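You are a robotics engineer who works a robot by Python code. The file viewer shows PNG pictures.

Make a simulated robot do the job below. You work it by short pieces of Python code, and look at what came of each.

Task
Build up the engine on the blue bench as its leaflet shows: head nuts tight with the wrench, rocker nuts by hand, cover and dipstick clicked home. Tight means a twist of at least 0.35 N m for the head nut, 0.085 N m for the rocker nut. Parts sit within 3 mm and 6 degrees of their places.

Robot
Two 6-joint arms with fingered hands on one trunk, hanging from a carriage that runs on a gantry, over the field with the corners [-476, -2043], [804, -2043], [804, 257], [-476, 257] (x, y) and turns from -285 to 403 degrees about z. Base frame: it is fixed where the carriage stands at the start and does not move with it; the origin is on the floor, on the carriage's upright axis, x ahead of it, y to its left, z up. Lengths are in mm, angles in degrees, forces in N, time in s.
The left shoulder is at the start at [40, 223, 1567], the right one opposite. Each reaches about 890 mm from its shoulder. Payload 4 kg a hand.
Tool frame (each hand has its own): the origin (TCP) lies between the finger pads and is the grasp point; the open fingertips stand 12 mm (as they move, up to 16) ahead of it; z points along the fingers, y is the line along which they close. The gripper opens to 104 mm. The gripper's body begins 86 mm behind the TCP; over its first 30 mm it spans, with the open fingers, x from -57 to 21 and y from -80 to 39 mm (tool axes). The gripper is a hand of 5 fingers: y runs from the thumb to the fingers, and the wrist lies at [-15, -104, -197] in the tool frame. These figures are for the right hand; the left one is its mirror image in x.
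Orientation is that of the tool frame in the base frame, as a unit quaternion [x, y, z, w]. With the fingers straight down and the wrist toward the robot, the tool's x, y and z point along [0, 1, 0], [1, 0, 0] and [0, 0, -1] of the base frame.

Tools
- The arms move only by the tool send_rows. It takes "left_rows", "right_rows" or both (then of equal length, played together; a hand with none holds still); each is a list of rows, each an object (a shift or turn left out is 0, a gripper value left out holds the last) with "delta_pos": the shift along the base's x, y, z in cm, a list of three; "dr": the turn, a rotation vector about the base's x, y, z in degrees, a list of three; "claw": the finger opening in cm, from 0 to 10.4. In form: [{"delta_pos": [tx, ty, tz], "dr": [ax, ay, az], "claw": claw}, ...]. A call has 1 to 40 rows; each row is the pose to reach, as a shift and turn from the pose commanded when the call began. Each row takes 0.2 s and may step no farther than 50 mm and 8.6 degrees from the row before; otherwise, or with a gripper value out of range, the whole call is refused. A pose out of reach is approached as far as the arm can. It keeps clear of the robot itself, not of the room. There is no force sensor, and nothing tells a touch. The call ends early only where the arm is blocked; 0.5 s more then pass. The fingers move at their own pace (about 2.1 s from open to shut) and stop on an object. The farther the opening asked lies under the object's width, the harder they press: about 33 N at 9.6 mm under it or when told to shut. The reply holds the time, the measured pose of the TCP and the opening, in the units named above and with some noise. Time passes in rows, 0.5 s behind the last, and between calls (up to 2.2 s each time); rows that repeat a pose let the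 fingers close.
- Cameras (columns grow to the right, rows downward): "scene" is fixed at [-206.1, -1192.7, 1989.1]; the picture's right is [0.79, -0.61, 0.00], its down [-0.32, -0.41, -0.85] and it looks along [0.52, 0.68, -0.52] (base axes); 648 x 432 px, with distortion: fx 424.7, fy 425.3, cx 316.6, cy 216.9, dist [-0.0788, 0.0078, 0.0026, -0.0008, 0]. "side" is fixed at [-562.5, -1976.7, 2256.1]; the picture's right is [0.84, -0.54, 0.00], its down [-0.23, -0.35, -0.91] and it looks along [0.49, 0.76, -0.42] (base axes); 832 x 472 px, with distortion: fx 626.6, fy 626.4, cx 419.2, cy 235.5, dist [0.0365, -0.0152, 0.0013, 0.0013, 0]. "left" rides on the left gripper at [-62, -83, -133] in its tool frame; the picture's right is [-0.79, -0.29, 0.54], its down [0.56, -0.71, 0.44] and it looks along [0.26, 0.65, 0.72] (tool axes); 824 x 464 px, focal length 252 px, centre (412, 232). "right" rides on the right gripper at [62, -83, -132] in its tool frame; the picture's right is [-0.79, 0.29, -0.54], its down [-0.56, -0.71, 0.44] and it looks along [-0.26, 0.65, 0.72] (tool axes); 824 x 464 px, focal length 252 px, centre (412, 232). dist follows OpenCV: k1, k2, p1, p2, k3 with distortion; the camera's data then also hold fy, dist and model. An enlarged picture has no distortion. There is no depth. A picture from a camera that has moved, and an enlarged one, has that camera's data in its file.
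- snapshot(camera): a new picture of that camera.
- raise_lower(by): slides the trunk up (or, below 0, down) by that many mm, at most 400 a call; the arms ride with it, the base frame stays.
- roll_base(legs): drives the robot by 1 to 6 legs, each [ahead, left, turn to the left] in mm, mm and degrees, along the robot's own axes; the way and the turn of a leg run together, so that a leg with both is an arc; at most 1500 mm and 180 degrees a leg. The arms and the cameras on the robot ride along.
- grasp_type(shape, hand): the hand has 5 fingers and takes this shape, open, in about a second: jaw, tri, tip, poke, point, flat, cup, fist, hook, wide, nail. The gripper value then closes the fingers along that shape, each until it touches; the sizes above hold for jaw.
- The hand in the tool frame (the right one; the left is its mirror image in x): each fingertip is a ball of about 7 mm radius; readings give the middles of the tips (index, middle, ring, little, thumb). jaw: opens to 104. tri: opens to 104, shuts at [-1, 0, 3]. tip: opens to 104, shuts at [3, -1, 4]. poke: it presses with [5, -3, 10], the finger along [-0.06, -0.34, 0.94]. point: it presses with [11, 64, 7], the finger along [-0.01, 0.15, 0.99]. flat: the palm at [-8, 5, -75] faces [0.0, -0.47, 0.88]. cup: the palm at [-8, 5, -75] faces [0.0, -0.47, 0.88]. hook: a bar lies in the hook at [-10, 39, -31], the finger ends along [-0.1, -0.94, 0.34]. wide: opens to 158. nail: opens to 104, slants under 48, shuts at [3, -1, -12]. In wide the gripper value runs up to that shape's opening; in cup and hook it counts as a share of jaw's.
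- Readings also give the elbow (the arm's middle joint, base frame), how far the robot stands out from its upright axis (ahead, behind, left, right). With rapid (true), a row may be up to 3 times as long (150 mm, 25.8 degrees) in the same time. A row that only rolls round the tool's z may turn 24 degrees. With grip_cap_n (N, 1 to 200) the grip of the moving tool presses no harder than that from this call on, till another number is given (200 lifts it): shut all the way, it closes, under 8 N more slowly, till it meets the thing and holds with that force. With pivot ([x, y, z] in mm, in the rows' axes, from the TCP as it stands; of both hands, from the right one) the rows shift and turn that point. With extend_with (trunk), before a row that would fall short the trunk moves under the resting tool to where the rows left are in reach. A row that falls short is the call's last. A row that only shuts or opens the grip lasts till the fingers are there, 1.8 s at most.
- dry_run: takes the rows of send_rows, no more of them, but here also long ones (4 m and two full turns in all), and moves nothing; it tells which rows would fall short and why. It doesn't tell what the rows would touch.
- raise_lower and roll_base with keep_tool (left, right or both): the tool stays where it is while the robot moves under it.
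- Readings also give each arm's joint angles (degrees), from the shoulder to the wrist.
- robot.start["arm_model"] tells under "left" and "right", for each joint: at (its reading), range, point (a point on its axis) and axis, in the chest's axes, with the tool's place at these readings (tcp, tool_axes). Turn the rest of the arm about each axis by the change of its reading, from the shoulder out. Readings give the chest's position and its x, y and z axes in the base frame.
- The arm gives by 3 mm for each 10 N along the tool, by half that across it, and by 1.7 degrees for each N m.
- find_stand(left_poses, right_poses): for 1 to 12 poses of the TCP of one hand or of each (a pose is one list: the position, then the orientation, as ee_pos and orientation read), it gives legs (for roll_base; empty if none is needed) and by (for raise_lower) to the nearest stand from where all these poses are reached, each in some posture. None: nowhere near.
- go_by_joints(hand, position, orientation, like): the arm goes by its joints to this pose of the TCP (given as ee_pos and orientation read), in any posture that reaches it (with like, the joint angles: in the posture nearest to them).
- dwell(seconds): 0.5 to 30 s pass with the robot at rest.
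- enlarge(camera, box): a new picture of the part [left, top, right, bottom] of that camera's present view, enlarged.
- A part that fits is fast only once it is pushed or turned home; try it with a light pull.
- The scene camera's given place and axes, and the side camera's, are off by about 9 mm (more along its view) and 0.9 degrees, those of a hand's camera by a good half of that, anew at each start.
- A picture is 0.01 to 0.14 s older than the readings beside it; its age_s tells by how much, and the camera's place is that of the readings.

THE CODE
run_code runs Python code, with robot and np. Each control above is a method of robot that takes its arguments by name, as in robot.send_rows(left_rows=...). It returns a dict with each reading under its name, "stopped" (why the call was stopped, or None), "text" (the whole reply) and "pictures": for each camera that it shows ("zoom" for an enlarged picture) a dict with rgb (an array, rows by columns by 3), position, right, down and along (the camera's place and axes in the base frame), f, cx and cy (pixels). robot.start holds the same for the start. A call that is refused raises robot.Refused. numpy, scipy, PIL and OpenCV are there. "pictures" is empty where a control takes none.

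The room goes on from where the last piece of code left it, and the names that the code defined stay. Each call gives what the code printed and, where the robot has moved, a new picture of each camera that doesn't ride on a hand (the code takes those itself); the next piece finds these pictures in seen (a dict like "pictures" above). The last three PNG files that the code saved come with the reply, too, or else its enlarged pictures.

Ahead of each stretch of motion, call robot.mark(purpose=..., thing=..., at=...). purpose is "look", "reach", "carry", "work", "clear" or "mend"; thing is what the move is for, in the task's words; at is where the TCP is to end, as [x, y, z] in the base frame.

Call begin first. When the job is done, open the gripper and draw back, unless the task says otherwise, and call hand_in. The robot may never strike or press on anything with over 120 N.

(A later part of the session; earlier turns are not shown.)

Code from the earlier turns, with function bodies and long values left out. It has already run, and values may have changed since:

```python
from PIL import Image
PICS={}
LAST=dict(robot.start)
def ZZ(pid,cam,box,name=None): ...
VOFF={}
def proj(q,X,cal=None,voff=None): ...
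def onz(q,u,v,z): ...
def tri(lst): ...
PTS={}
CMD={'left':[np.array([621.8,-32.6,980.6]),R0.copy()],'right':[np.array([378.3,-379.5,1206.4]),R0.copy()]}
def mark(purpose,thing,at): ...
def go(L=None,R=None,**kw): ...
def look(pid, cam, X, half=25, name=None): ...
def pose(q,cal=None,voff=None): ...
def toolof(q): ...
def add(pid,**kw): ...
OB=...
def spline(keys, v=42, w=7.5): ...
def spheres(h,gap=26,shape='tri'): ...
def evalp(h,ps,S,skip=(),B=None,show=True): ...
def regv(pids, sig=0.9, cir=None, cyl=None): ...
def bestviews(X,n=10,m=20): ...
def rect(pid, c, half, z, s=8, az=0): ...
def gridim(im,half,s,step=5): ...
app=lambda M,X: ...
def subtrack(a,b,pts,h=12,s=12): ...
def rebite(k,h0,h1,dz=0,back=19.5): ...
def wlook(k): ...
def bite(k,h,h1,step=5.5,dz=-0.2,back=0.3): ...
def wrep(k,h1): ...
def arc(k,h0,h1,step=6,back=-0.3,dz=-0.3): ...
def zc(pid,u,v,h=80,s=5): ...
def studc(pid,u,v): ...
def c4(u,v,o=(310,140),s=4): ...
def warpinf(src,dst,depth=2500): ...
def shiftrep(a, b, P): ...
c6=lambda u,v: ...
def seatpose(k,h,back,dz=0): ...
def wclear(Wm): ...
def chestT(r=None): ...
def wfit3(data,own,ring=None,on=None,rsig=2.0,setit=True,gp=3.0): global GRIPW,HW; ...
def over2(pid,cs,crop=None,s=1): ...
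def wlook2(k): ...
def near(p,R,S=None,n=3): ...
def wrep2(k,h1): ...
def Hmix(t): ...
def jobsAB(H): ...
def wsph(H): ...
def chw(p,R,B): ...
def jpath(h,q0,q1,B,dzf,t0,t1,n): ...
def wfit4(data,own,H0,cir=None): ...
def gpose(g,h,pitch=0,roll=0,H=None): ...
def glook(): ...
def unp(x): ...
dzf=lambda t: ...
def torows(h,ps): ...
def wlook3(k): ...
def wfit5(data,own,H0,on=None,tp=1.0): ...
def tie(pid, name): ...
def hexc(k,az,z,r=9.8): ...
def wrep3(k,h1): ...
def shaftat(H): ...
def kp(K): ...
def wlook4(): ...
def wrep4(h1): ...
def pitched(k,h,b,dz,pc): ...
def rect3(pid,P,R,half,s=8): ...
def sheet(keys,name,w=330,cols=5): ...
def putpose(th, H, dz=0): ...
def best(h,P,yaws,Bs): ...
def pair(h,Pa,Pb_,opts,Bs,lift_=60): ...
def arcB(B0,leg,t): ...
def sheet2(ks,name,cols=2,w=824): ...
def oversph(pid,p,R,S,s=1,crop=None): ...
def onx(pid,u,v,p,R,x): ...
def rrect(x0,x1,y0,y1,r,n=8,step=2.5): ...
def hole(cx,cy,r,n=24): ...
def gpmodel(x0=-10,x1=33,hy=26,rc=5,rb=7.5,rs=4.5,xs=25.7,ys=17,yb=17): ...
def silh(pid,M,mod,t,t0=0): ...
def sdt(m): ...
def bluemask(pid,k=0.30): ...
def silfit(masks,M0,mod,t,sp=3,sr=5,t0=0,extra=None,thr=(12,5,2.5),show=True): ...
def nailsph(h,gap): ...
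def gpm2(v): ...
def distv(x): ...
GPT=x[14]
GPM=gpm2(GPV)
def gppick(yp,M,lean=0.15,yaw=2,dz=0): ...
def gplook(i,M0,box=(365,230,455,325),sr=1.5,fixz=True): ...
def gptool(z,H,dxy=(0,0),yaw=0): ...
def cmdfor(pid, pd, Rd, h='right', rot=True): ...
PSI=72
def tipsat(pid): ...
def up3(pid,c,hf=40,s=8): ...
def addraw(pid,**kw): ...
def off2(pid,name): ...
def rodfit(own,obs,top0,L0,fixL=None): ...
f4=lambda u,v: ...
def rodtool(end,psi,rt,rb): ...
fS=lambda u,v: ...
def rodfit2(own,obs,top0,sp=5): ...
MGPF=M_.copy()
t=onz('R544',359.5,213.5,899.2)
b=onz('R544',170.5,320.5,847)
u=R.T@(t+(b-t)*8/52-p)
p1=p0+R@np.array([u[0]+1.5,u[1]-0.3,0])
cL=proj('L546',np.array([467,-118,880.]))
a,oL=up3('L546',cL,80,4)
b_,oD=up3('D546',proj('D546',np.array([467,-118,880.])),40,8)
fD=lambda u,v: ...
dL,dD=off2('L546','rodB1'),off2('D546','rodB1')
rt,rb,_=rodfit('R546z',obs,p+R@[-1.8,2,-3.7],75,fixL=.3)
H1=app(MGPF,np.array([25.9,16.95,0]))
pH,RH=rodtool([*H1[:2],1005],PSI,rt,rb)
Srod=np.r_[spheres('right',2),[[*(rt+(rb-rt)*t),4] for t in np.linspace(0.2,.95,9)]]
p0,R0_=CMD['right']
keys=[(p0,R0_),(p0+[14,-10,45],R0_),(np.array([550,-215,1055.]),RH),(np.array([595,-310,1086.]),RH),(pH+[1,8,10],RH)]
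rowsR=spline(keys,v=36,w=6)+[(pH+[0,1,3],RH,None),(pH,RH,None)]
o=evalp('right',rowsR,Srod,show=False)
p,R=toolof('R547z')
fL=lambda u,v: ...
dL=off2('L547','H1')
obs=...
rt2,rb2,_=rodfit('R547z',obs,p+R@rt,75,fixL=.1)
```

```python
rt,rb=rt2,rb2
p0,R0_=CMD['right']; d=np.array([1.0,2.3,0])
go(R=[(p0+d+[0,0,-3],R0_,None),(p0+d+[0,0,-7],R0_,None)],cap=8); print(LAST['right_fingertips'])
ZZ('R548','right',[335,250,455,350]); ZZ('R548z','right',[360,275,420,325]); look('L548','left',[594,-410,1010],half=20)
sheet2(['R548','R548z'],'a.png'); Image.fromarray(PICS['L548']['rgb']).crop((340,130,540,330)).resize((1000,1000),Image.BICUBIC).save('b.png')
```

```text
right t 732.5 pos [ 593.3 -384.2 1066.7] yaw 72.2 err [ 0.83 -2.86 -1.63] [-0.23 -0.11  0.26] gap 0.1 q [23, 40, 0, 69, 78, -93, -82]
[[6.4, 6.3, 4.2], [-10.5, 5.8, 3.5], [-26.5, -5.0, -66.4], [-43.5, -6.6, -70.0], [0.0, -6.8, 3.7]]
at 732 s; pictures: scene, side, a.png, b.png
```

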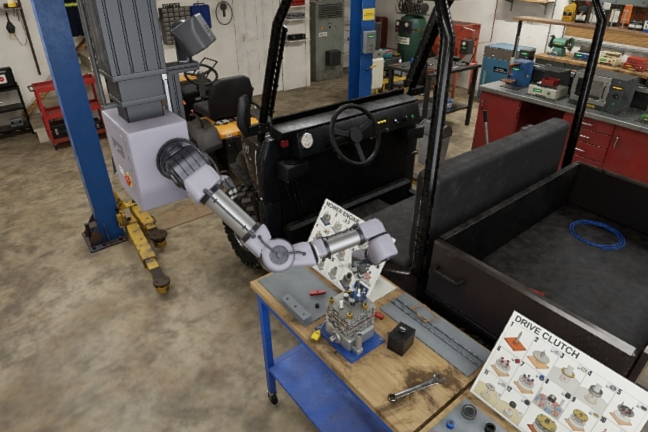

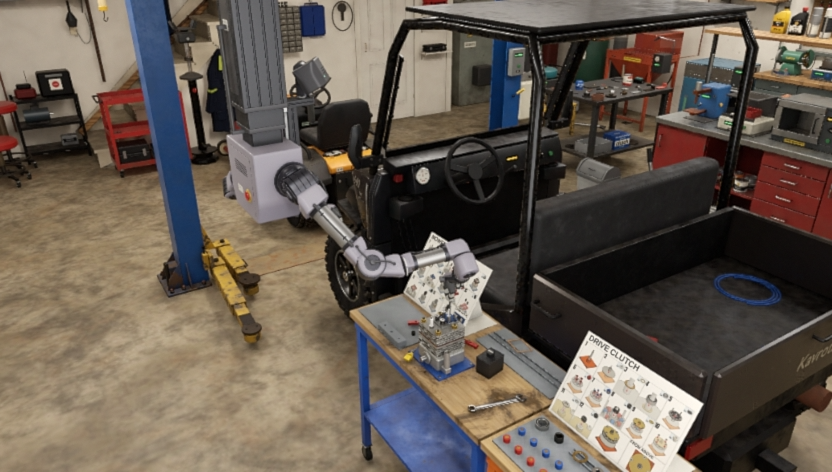

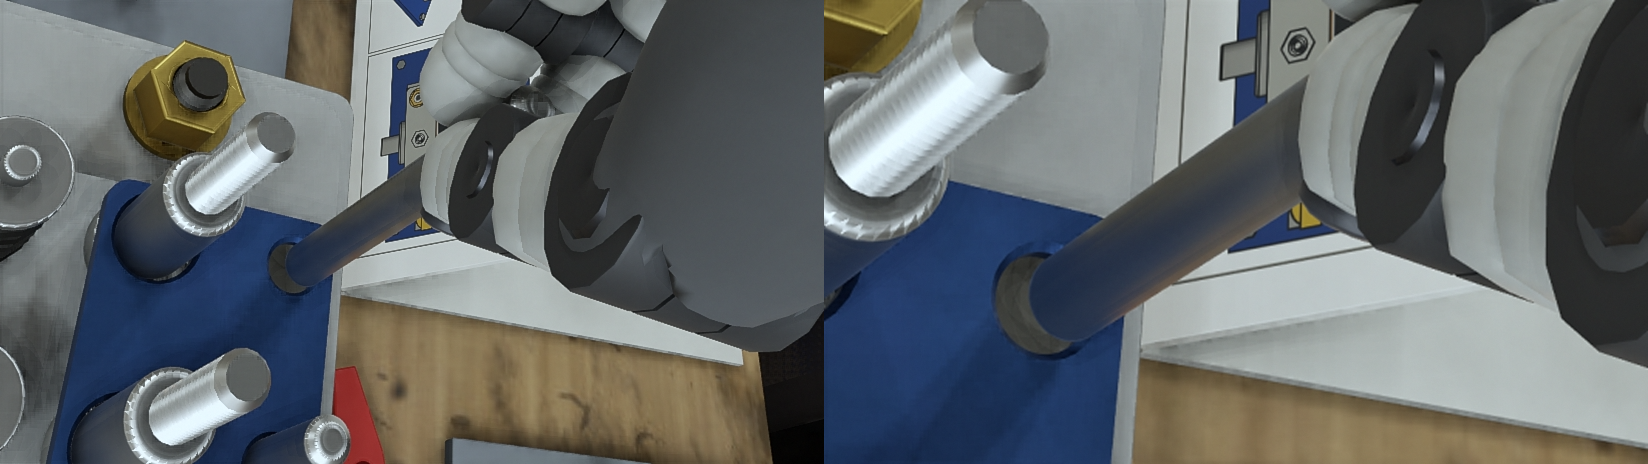

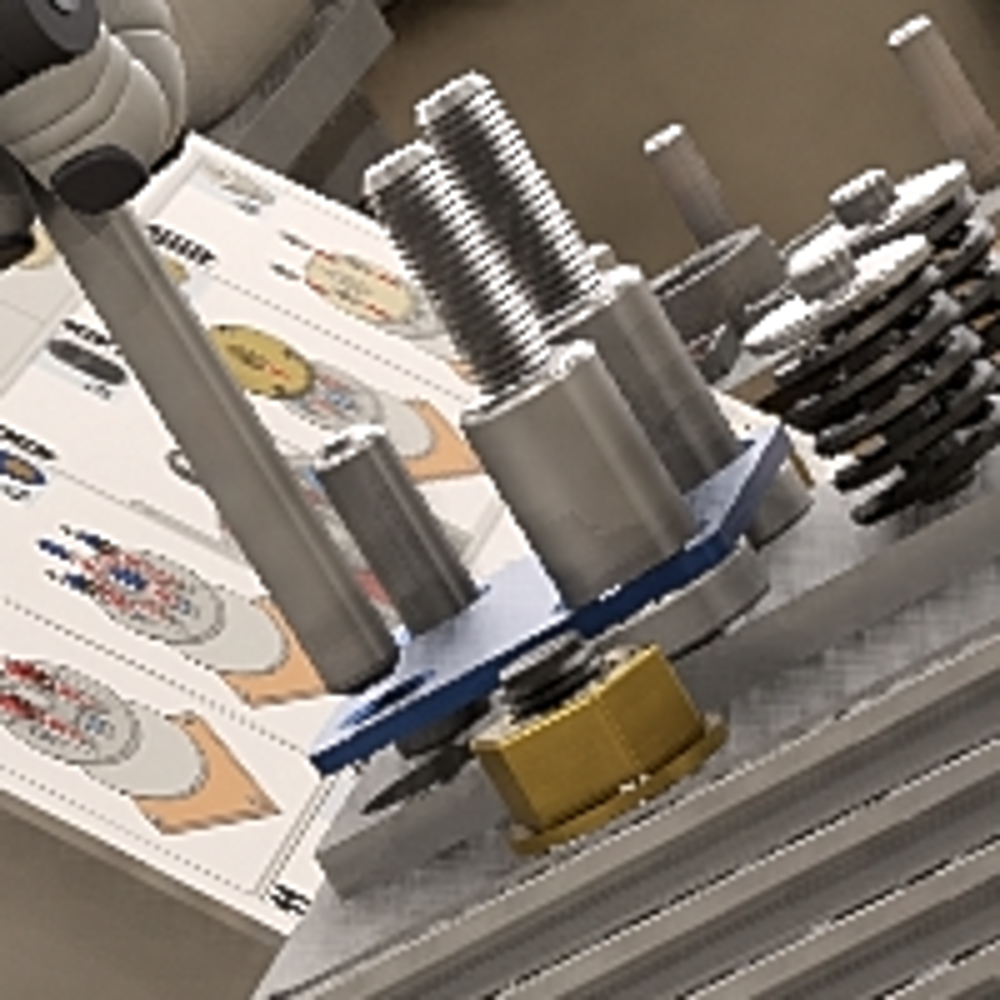

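```python
add('R548',Fr1=(277,132),Fr2=(250,377),Fv1=(23,160),sB=(206,78)); add('R548z',H1=(222,299)); regv(['R548','R548z'],sig=2); tie('R548z','H1')
p,R=toolof('R548z'); print(p,p+R@rb-H1)
addraw('L548',H1=fL(386,699)); dL=off2('L548','H1')
obs=[('R548z','sh',[(247,297)],0),('R548z','side',[(484,76),(360,165),(228,257),(476,207),(376,268),(268,336)],0),('L548','sh',[fL(365,666)],dL),('L548','side',[fL(55,240),fL(200,480),fL(324,676),fL(145,230),fL(275,440),fL(398,645)],dL)]
rt2,rb2,_=rodfit('R548z',obs,p+R@rt,75,fixL=.1)
e=(p+R@rb2-H1); print(e, p+R@rt2)
```

```text
R548 off [-0.95  0.52 -0.54] [-0.03 -0.09 -0.05] res [-0.7  0.1 -0.3 -1.2 -1.8 -0.2  3.5  1.3  0.8  0.2]
tie [ 0.08 -0.01  0.03] [-0. -0.]
[ 592.41 -382.96 1066.52] [ 0.84 -0.65  2.07]
top [ 594.7 -381.5 1073.1] end [ 594.6 -382.7  998.1] L 75.0 lean [0.1 0.9] res [-0.3 -0.3  0.5 -0.   0.   0.1 -0.4  0.2  0.5 -0.8 -0.7 -0.5  0.6  0.6 -0.7  0.1 -1.3 -0.5 -2.5  1.4  0.4  1.4]
in tool [-1.7  2.5 -6.5] [-2.9 -3.5 68.3]
[ 0.47 -0.92  2.59] [ 594.73 -381.52 1073.12]
at 732 s; pictures: none, as the robot has not moved
```

```python
p0,R0_=CMD['right']; d=np.array([-0.6,1.0,0])
rows=[(p0+d+[0,0,-z],R0_,None) for z in(2,6,12,22,33,44,50,54,57.5)]
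print(near(rows[-1][0]+(p-p0),R0_,spheres('right',18),4))
go(R=rows,cap=8); print(LAST['right_fingertips'])
ZZ('R549','right',[345,215,465,315]); look('L549','left',[594,-410,1010],half=20); look('D549','side',[594,-410,1010],half=20); look('S549','scene',[594,-410,1010],half=20); sheet2(['R549','L549','D549','S549'],'a.png')
```

```text
[(0.0, 'rs2', [0.0, -34.0, -38.0], [581.0, -416.0, 1044.0]), (0.9, 'gplate', [0.0, -16.0, 4.0], [587.0, -397.0, 1004.0]), (2.7, 'pd2', [0.0, -27.0, -15.0], [583.0, -409.0, 1022.0]), (2.9, 'rod2', [0.0, -27.0, -15.0], [583.0, -409.0, 1022.0])]
right t 734.6 pos [ 592.3 -384.6 1013.9] yaw 72.2 err [ 0.43 -4.26  3.07] [-0.23 -0.11  0.26] gap 0.1 q [26, 36, 0, 58, 73, -90, -91]
[[6.4, 4.4, 2.5], [-10.8, 1.3, 1.0], [-26.5, -5.0, -66.4], [-43.7, -7.5, -70.0], [1.6, -3.0, 0.5]]
at 735 s; pictures: scene, side, a.png
```

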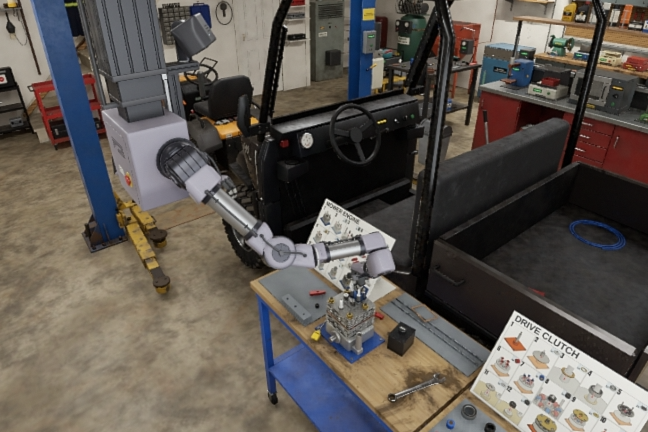

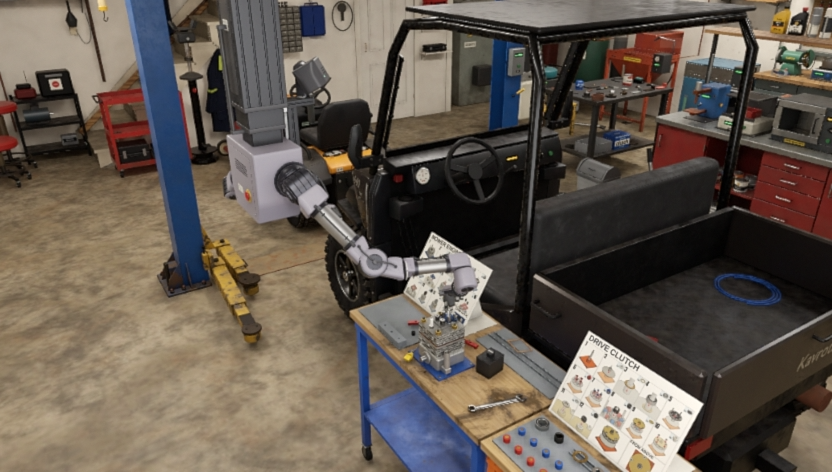

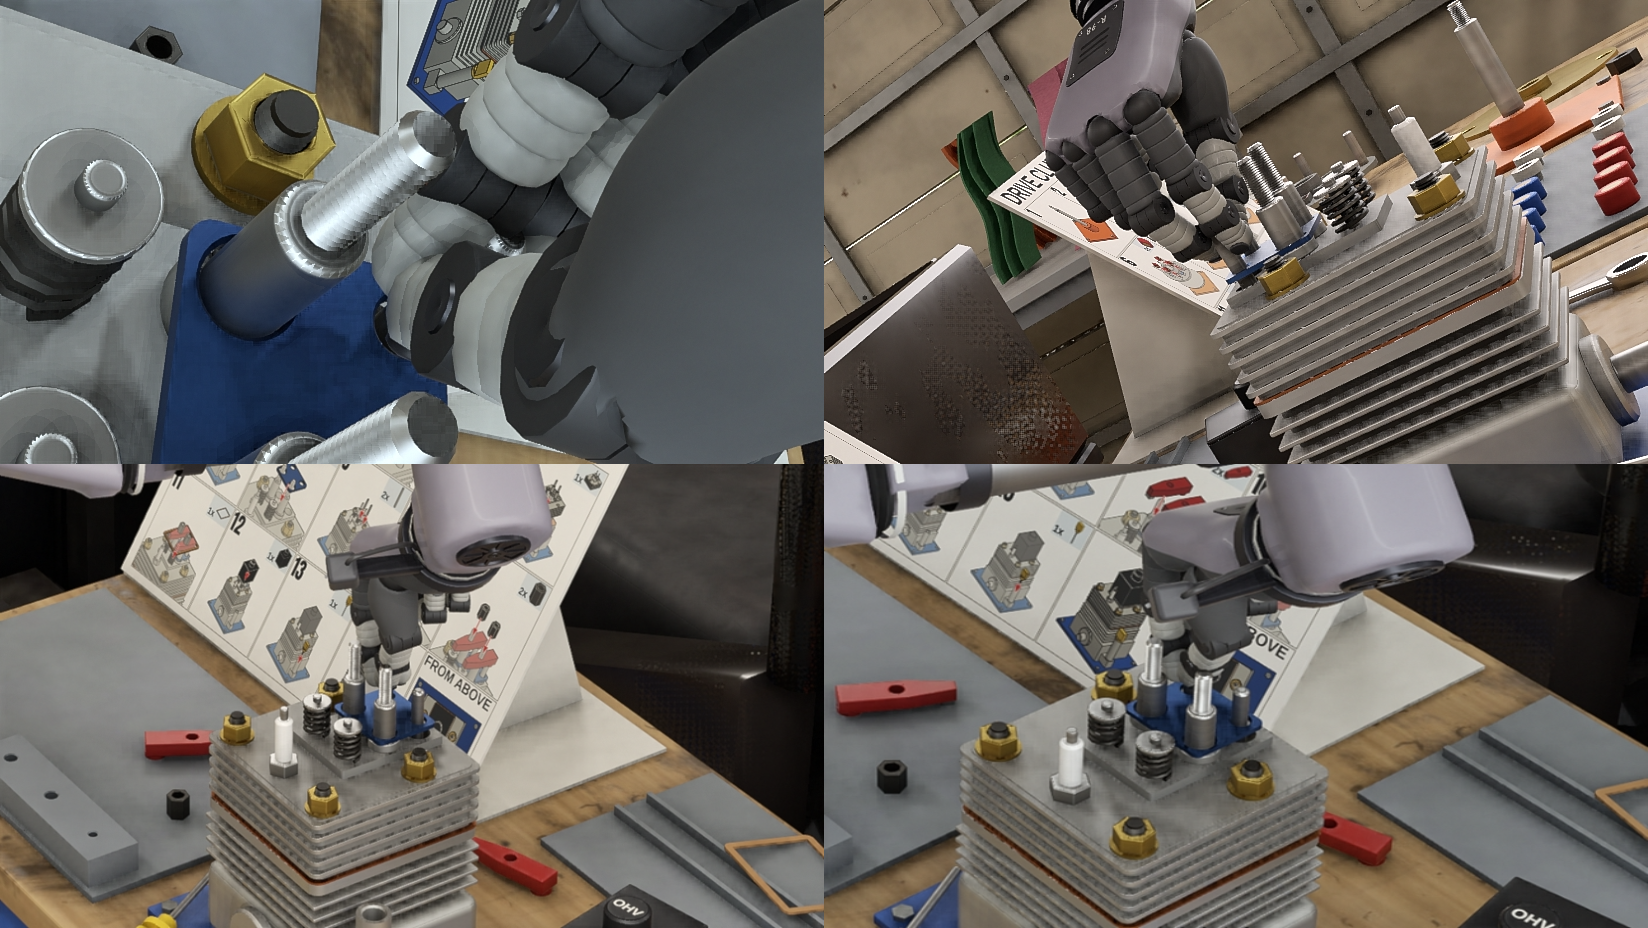

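```python
p0,R0_=CMD['right']
mark('clear','push rod',p0+[0,10,55])
go(R=[(p0+[0.5,2,4],R0_,None),(p0+[0.5,3,5],R0_,20)],cap=8); print(LAST['right_fingertips'])
ZZ('R550','right',[345,215,465,315],'a.png'); look('S550','scene',[594,-410,1010],half=20); look('D550','side',[594,-410,1010],half=20)
a,oa=up3('D550',proj('D550',np.array([585,-395,1015.])),45,7); b,ob=up3('S550',proj('S550',np.array([585,-395,1015.])),45,7); Image.fromarray(np.hstack([a,b])).save('b.png')
```

```text
right t 735.6 pos [ 593.4 -380.3 1015. ] yaw 72.1 err [ 1.03 -2.96 -0.83] [0.16 0.18 0.16] gap 19.3 q [26, 36, 0, 58, 72, -90, -90]
[[6.7, 17.5, 4.3], [-10.3, 18.4, 4.5], [-26.6, -7.2, -56.0], [-42.0, -9.5, -61.6], [-0.5, -19.0, 3.0]]
at 736 s; pictures: scene, side, a.png, b.png
```

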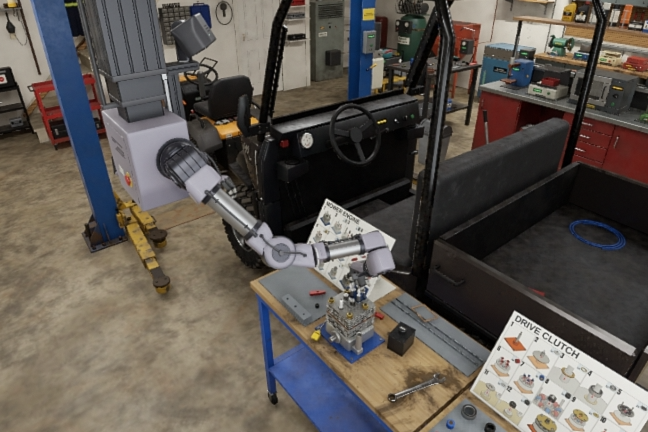

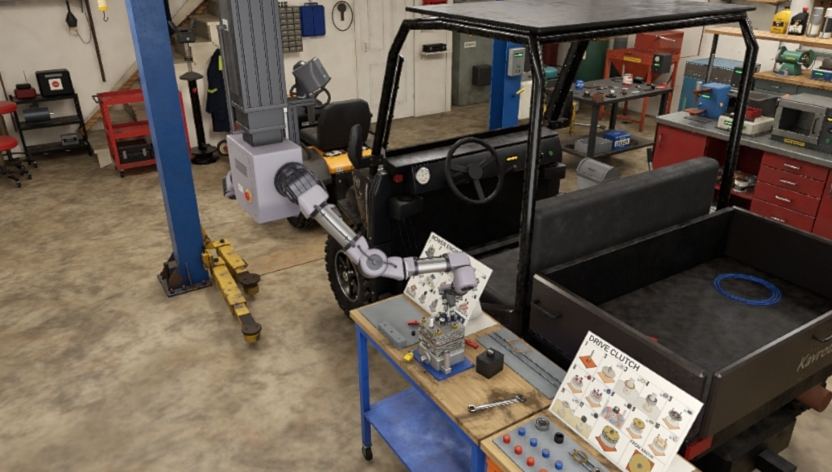

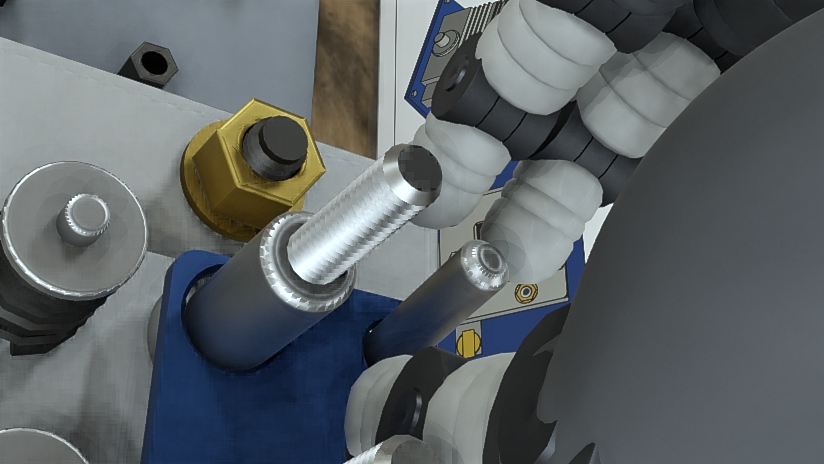

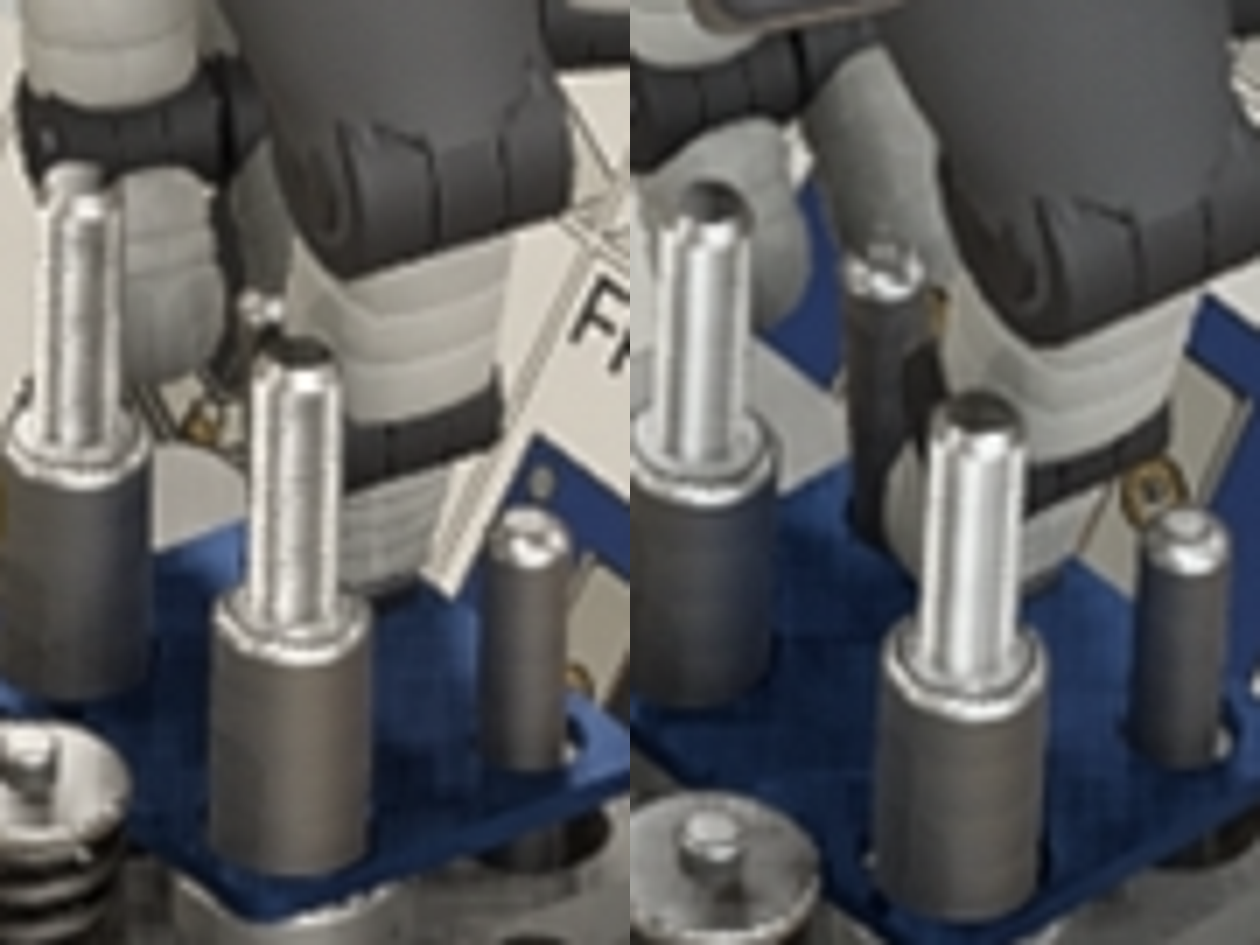

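```python
add('R550',Fr1=(420,168),Fv1=(87,213),sB=(282,139)); regv(['R550'],sig=1.5)
addraw('S550',Fr1=(80/7+ob[0],202/7+ob[1])); dS=off2('S550','Fr1')
t1=tri([('R550',490.5,259.5),('S550',255/7+ob[0]-dS[0],258/7+ob[1]-dS[1])]); print(t1,[onz('R550',490.5,259.5,z).round(1) for z in(1016.3,1019,1021)])
p,R=toolof('R550'); print(p,R.T@(t1-p))
M_=silfit({'R550':bluemask('R550',.25)},MGPF,GPM,GPT,sr=3,sp=2,extra=lambda M:[(M[2,3]-995.4)/.1]); print(app(M_,np.array([[25.9,-16.95,0],[25.9,16.95,0],[0,0,0]])))
```

```text
R550 off [-1.16  1.49 -0.15] [-0.02 -0.03 -0.03] res [-0.5 -0.5 -0.4 -0.3  4.7  3. ]
[ 593.64 -375.65 1021.37] [array([ 597.3, -372.5, 1016.3]), array([ 595.4, -374.2, 1019. ]), array([ 593.9, -375.4, 1021. ])]
[ 591.98 -378.65 1015.1 ] [-0.51  3.77 -6.04]
fit shift [-0.5  0.4  0. ] [0.4 1.  1.1] inliers 42/156 rms 1.20
[[ 593.15 -414.77  994.97]
 [ 593.25 -380.87  995.2 ]
 [ 567.3  -397.75  995.39]]
at 736 s; pictures: none, as the robot has not moved
```

```python
pb=np.array([594.0,-383.6,1011.5])-R@[-1.5,6.1,4]; d=pb-p; print(pb,d,near(pb,R,spheres('right',11),3))
p0,R0_=CMD['right']
mark('mend','push rod',pb)
go(R=[(p0+d*t*[1,1,0],R0_,11) for t in(.2,.4,.58,.74,.88,1,1)],cap=8); print(LAST['right_fingertips'])
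ZZ('R551','right',[345,215,465,315],'a.png'); look('S551','scene',[594,-410,1010],half=20); look('L551','left',[594,-410,1010],half=20)
b,ob=up3('S551',proj('S551',np.array([585,-395,1015.])),45,7); Image.fromarray(b).save('b.png')
```

```text
[ 590.7  -389.21 1015.11] [ -1.28 -10.57   0.01] [(1.1, 'rs2', [0.0, -28.0, -26.0], [582.0, -418.0, 1039.0]), (4.1, 'rod2', [0.0, -13.0, 4.0], [587.0, -401.0, 1011.0]), (5.1, 'pd2', [0.0, -24.0, -15.0], [583.0, -413.0, 1028.0])]
right t 737.5 pos [ 591.7 -388.1 1015.8] yaw 72.2 err [ 0.62 -0.19 -0.03] [0.17 0.18 0.27] gap 11.0 q [27, 36, 0, 56, 73, -91, -92]
[[6.0, 9.9, 3.1], [-9.7, 10.8, 2.9], [-27.3, -4.7, -64.8], [-42.1, -8.1, -69.5], [1.3, -7.3, 1.0]]
at 737 s; pictures: scene, side, a.png, b.png
```

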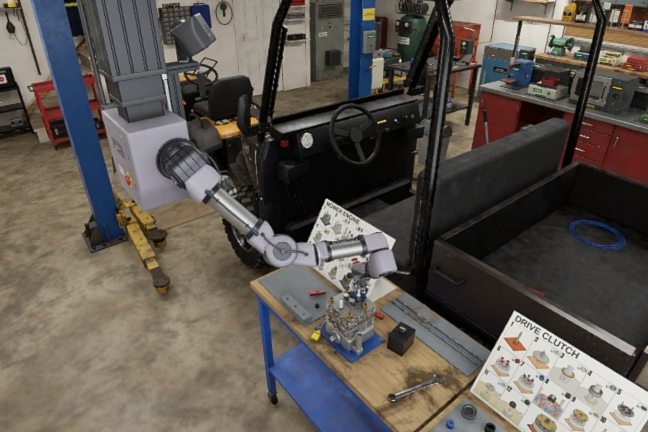

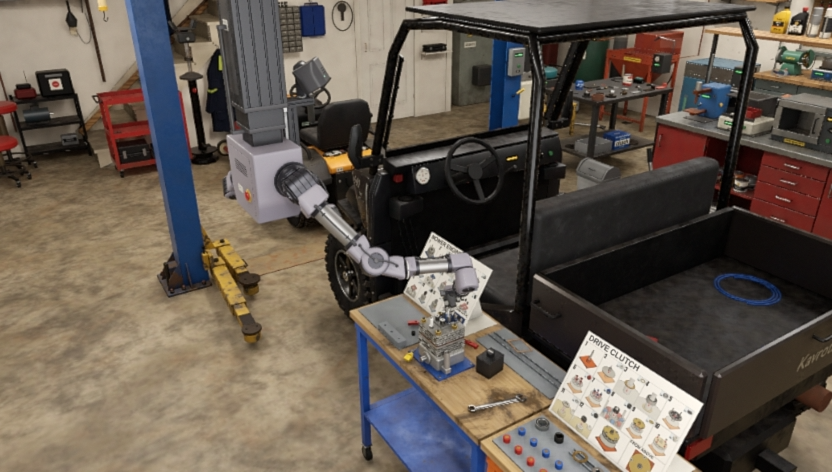

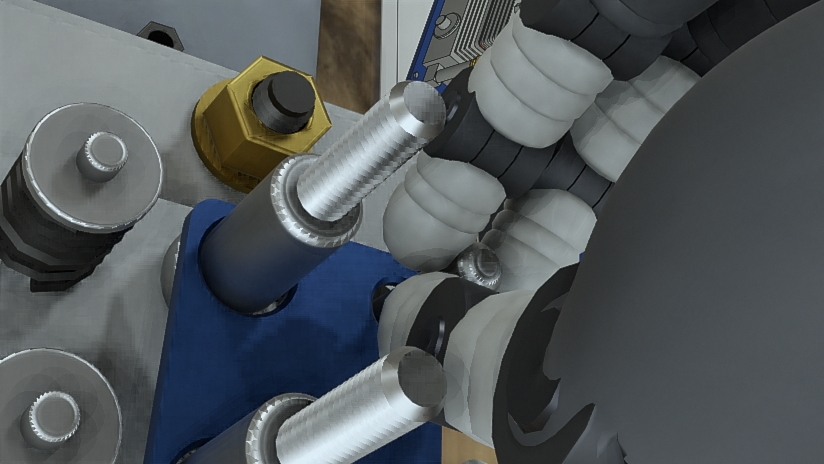

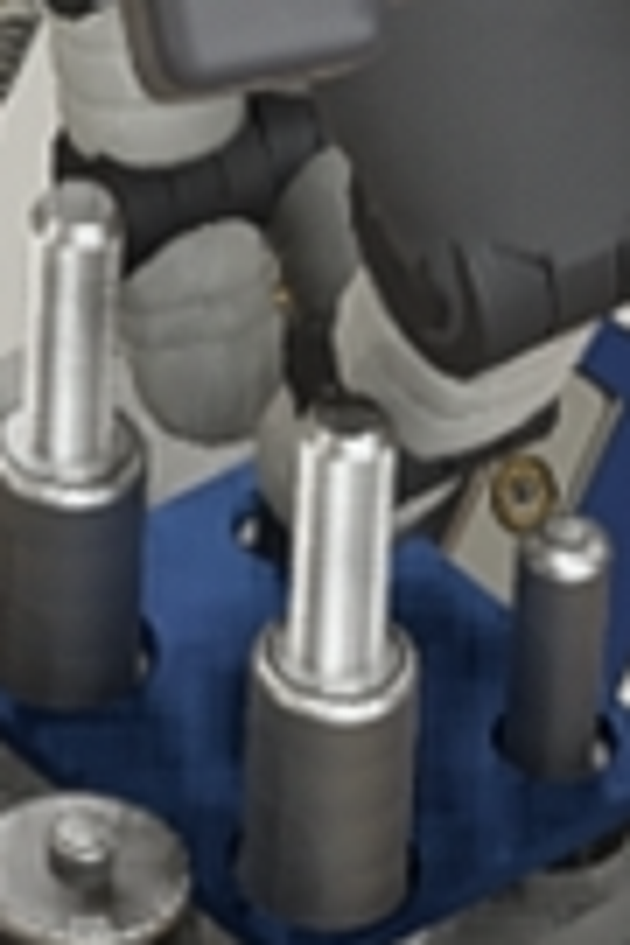

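```python
add('R551',Fr1=(424,104),Fr2=(422,378),Fv1=(108,151),Fv2=(57,416),sB=(290,93)); regv(['R551'],sig=1.5)
print([onz('R551',487.5,266.5,z).round(1) for z in(1016.3,1018,1019.5,1021)]); p,R=toolof('R551'); print(p)
print([ (R.T@(onz('R551',487.5,266.5,z)-p)).round(1) for z in(1016.3,1018,1019.5,1021)])
M_=silfit({'R551':bluemask('R551',.25)},MGPF,GPM,GPT,sr=3,sp=2,extra=lambda M:[(M[2,3]-995.4)/.1]); print(app(M_,np.array([[25.9,-16.95,0],[25.9,16.95,0],[0,0,0]])))
Image.fromarray(PICS['L551']['rgb']).crop((340,130,540,330)).resize((1000,1000),Image.BICUBIC).save('a.png')
```

```text
R551 off [-1.05  0.94  0.13] [-0.05 -0.02 -0.01] res [-0.6 -0.   0.8 -0.5 -2.   0.  -0.1 -0.2  4.6  4.2]
[array([ 596.3, -382.8, 1016.3]), array([ 595. , -383.9, 1018. ]), array([ 594. , -384.8, 1019.5]), array([ 592.9, -385.7, 1021. ])]
[ 590.82 -388.24 1016.04]
[array([-3.5,  6.8,  0.1]), array([-2.6,  5.6, -1.6]), array([-1.9,  4.5, -3.2]), array([-1.1,  3.4, -4.8])]
fit shift [-0.4 -0.1  0. ] [-0.   1.6 -0.7] inliers 48/156 rms 1.29
[[ 592.69 -416.05  994.82]
 [ 593.88 -382.18  994.8 ]
 [ 567.41 -398.21  995.41]]
at 737 s; pictures: a.png
```

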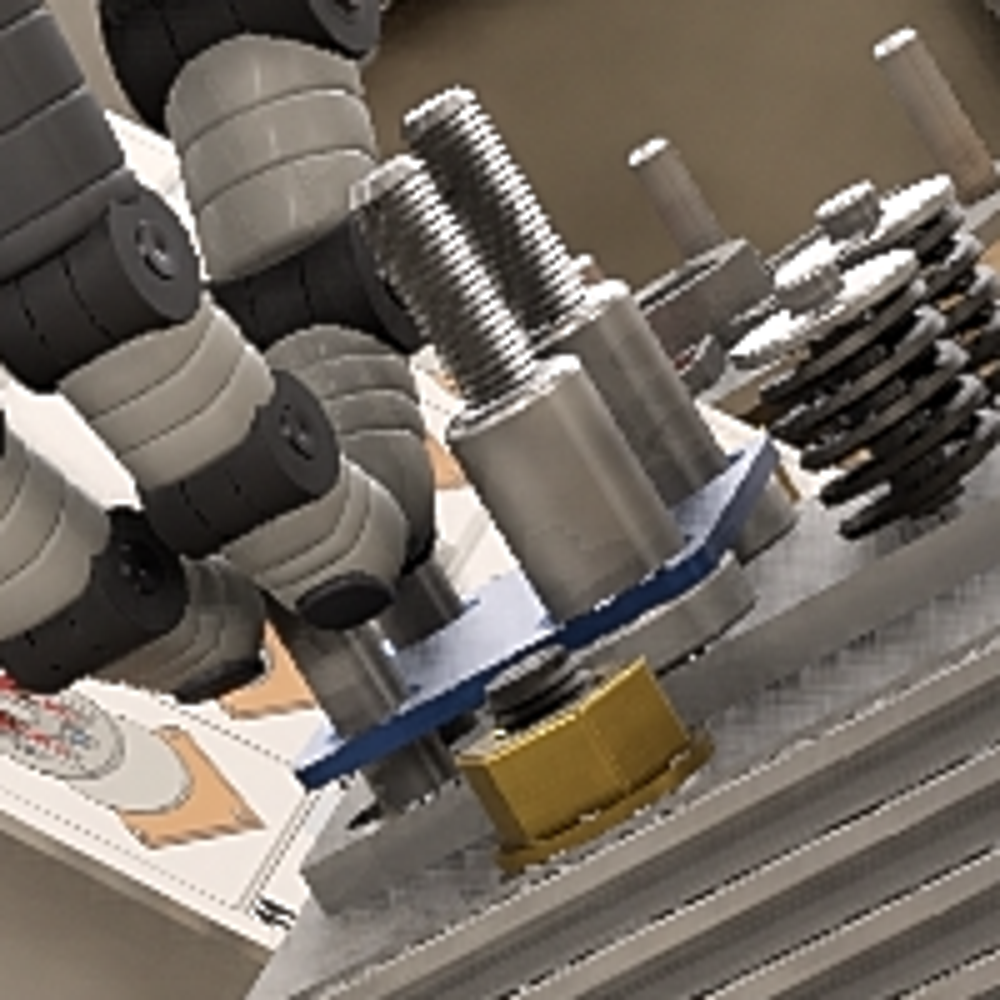

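```python
p0,R0_=CMD['right']
go(R=[(p0+[0,0,-2],R0_,None),(p0+[0,0.5,-3.5],R0_,None),(p0+[1,3,-3],R0_,20),(p0+[2,7,-1],R0_,None),(p0+[2,8,2],R0_,None)],cap=8); print(LAST['right_fingertips'])
ZZ('R552','right',[345,215,465,315],'a.png'); look('S552','scene',[594,-410,1010],half=20)
b,ob=up3('S552',proj('S552',np.array([585,-395,1015.])),45,7); Image.fromarray(b).save('b.png')
```

```text
right t 738.8 pos [ 593.8 -382.  1017. ] yaw 72.0 err [ 0.72 -2.09 -0.83] [0.05 0.21 0.04] gap 18.6 q [26, 36, 0, 58, 72, -90, -90]
[[7.8, 16.7, 3.8], [-10.2, 17.4, 3.0], [-26.4, -6.5, -54.7], [-41.6, -9.8, -62.6], [0.6, -17.9, 2.5]]
at 739 s; pictures: scene, side, a.png, b.png
```

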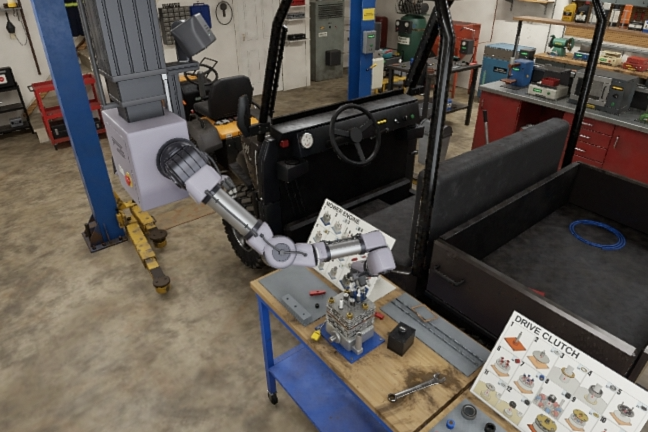

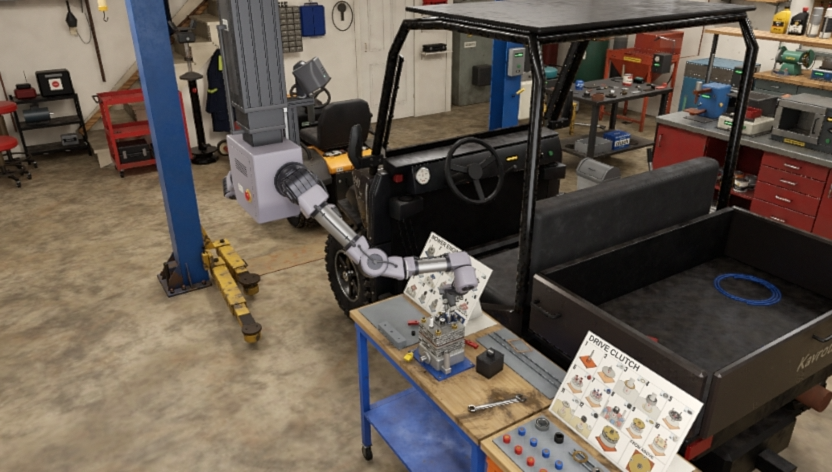

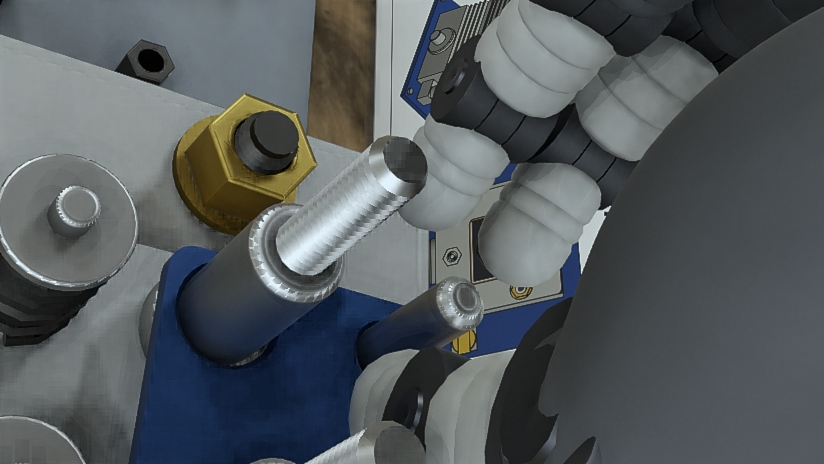

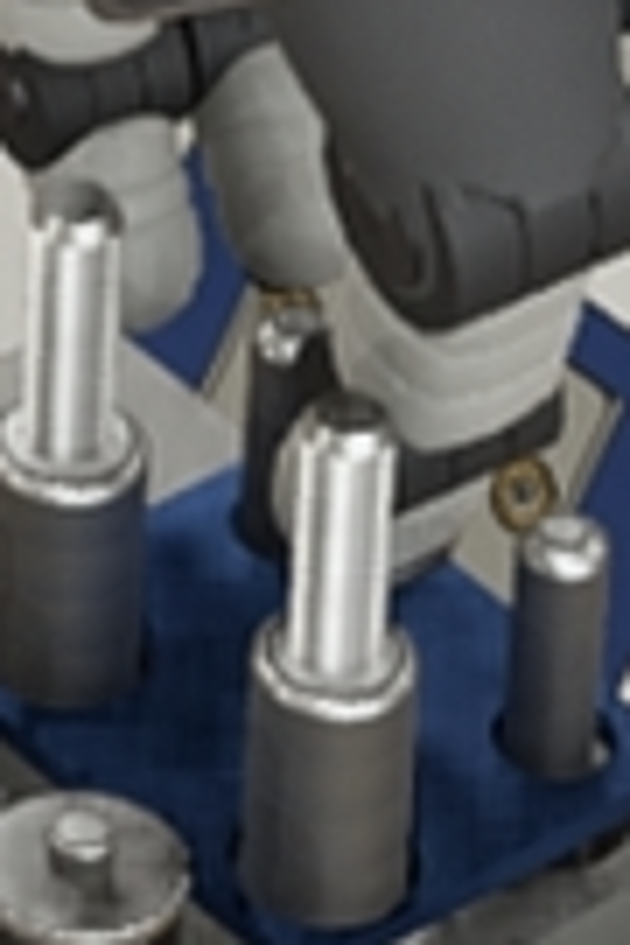

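```python
add('R552',Fr1=(405,159),Fv1=(79,204),sB=(274,134)); regv(['R552'],sig=1.5); print(onz('R552',465.5,296.5,1016.3))
OB['rod1']=('c',(594,-381,990),(594,-381.5,1012.5),4)
print(bestviews([696.5,-384.8,830],n=14)); print(bestviews([592,-153.7,835],n=14))
ims=[np.array(gridim(rect('R515k',[696.5,-384.8],42,834.5,s=10,az=0),42,10)),np.array(gridim(rect('R515K',[592,-153.7],42,840,s=10,az=0),42,10))]
Image.fromarray(np.hstack(ims)).save('a.png')
```

```text
R552 off [-0.96 -0.57 -0.07] [-0.03 -0.03 -0.04] res [-0.3 -0.4 -0.6 -0.2  4.3  1.7]
[ 594.86 -380.41 1016.3 ]
[(7.43, 'L36', [22.0, 34.0], 'az -43 el 38'), (7.02, 'L34', [89.0, 97.0], 'az -43 el 41'), (5.0, 'L47', [188.0, 351.0], 'az 7 el 49'), (4.95, 'L46', [208.0, 359.0], 'az 7 el 49'), (4.86, 'L45', [230.0, 389.0], 'az 7 el 50'), (4.8, 'L39', [346.0, 84.0], 'az 6 el 50'), (4.79, 'L38', [342.0, 74.0], 'az 6 el 49'), (4.71, 'L37', [380.0, 114.0], 'az 7 el 50'), (4.65, 'L40', [376.0, 104.0], 'az 6 el 51'), (4.49, 'L33', [135.0, 359.0], 'az 19 el 46'), (4.25, 'L32', [218.0, 402.0], 'az 19 el 50'), (4.2, 'R511K', [414.0, 233.0], 'az -45 el 50'), (4.1, 'L31', [262.0, 420.0], 'az 19 el 51'), (4.05, 'L1', [723.0, 195.0], 'az -63 el 40')]
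[(5.82, 'L43N3', [157.0, 142.0], 'az -15 el 34'), (5.76, 'L43K1', [429.0, 251.0], 'az -15 el 34'), (5.75, 'R234', [786.0, 434.0], 'az 35 el 39'), (5.54, 'R233', [728.0, 435.0], 'az 36 el 42'), (4.77, 'R534', [747.0, 367.0], 'az 21 el 41'), (4.75, 'R535', [765.0, 367.0], 'az 21 el 40'), (4.03, 'L234', [104.0, 224.0], 'az -49 el 37'), (4.02, 'L233', [103.0, 223.0], 'az -49 el 37'), (4.0, 'L231', [69.0, 184.0], 'az -48 el 37'), (3.99, 'L5', [190.0, 319.0], 'az -52 el 74'), (3.99, 'R231', [634.0, 351.0], 'az 43 el 56'), (3.97, 'L235', [112.0, 257.0], 'az -48 el 37'), (3.9, 'R536', [663.0, 360.0], 'az 21 el 45'), (3.81, 'R515K', [268.0, 209.0], 'az 112 el 52')]
at 739 s; pictures: a.png
```

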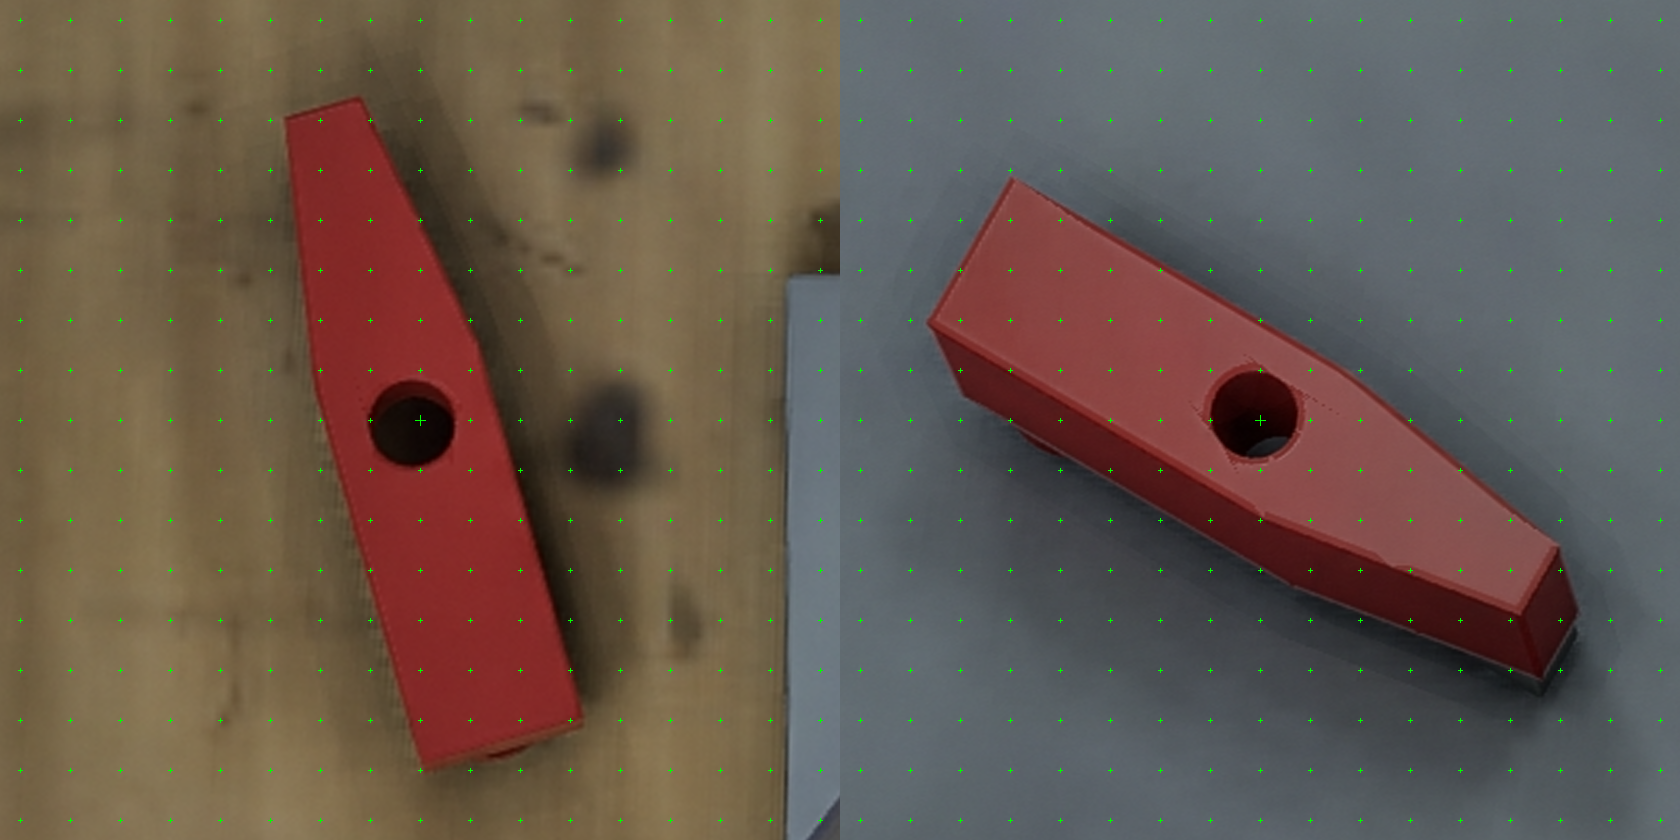

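```python
look('L552K','left',[592,-153.7,835],half=15); look('D552K','side',[592,-153.7,835],half=15)
sheet2(['L43K1','R511K','L552K','R532b'],'a.png')
```

```text
at 739 s; pictures: a.png
```

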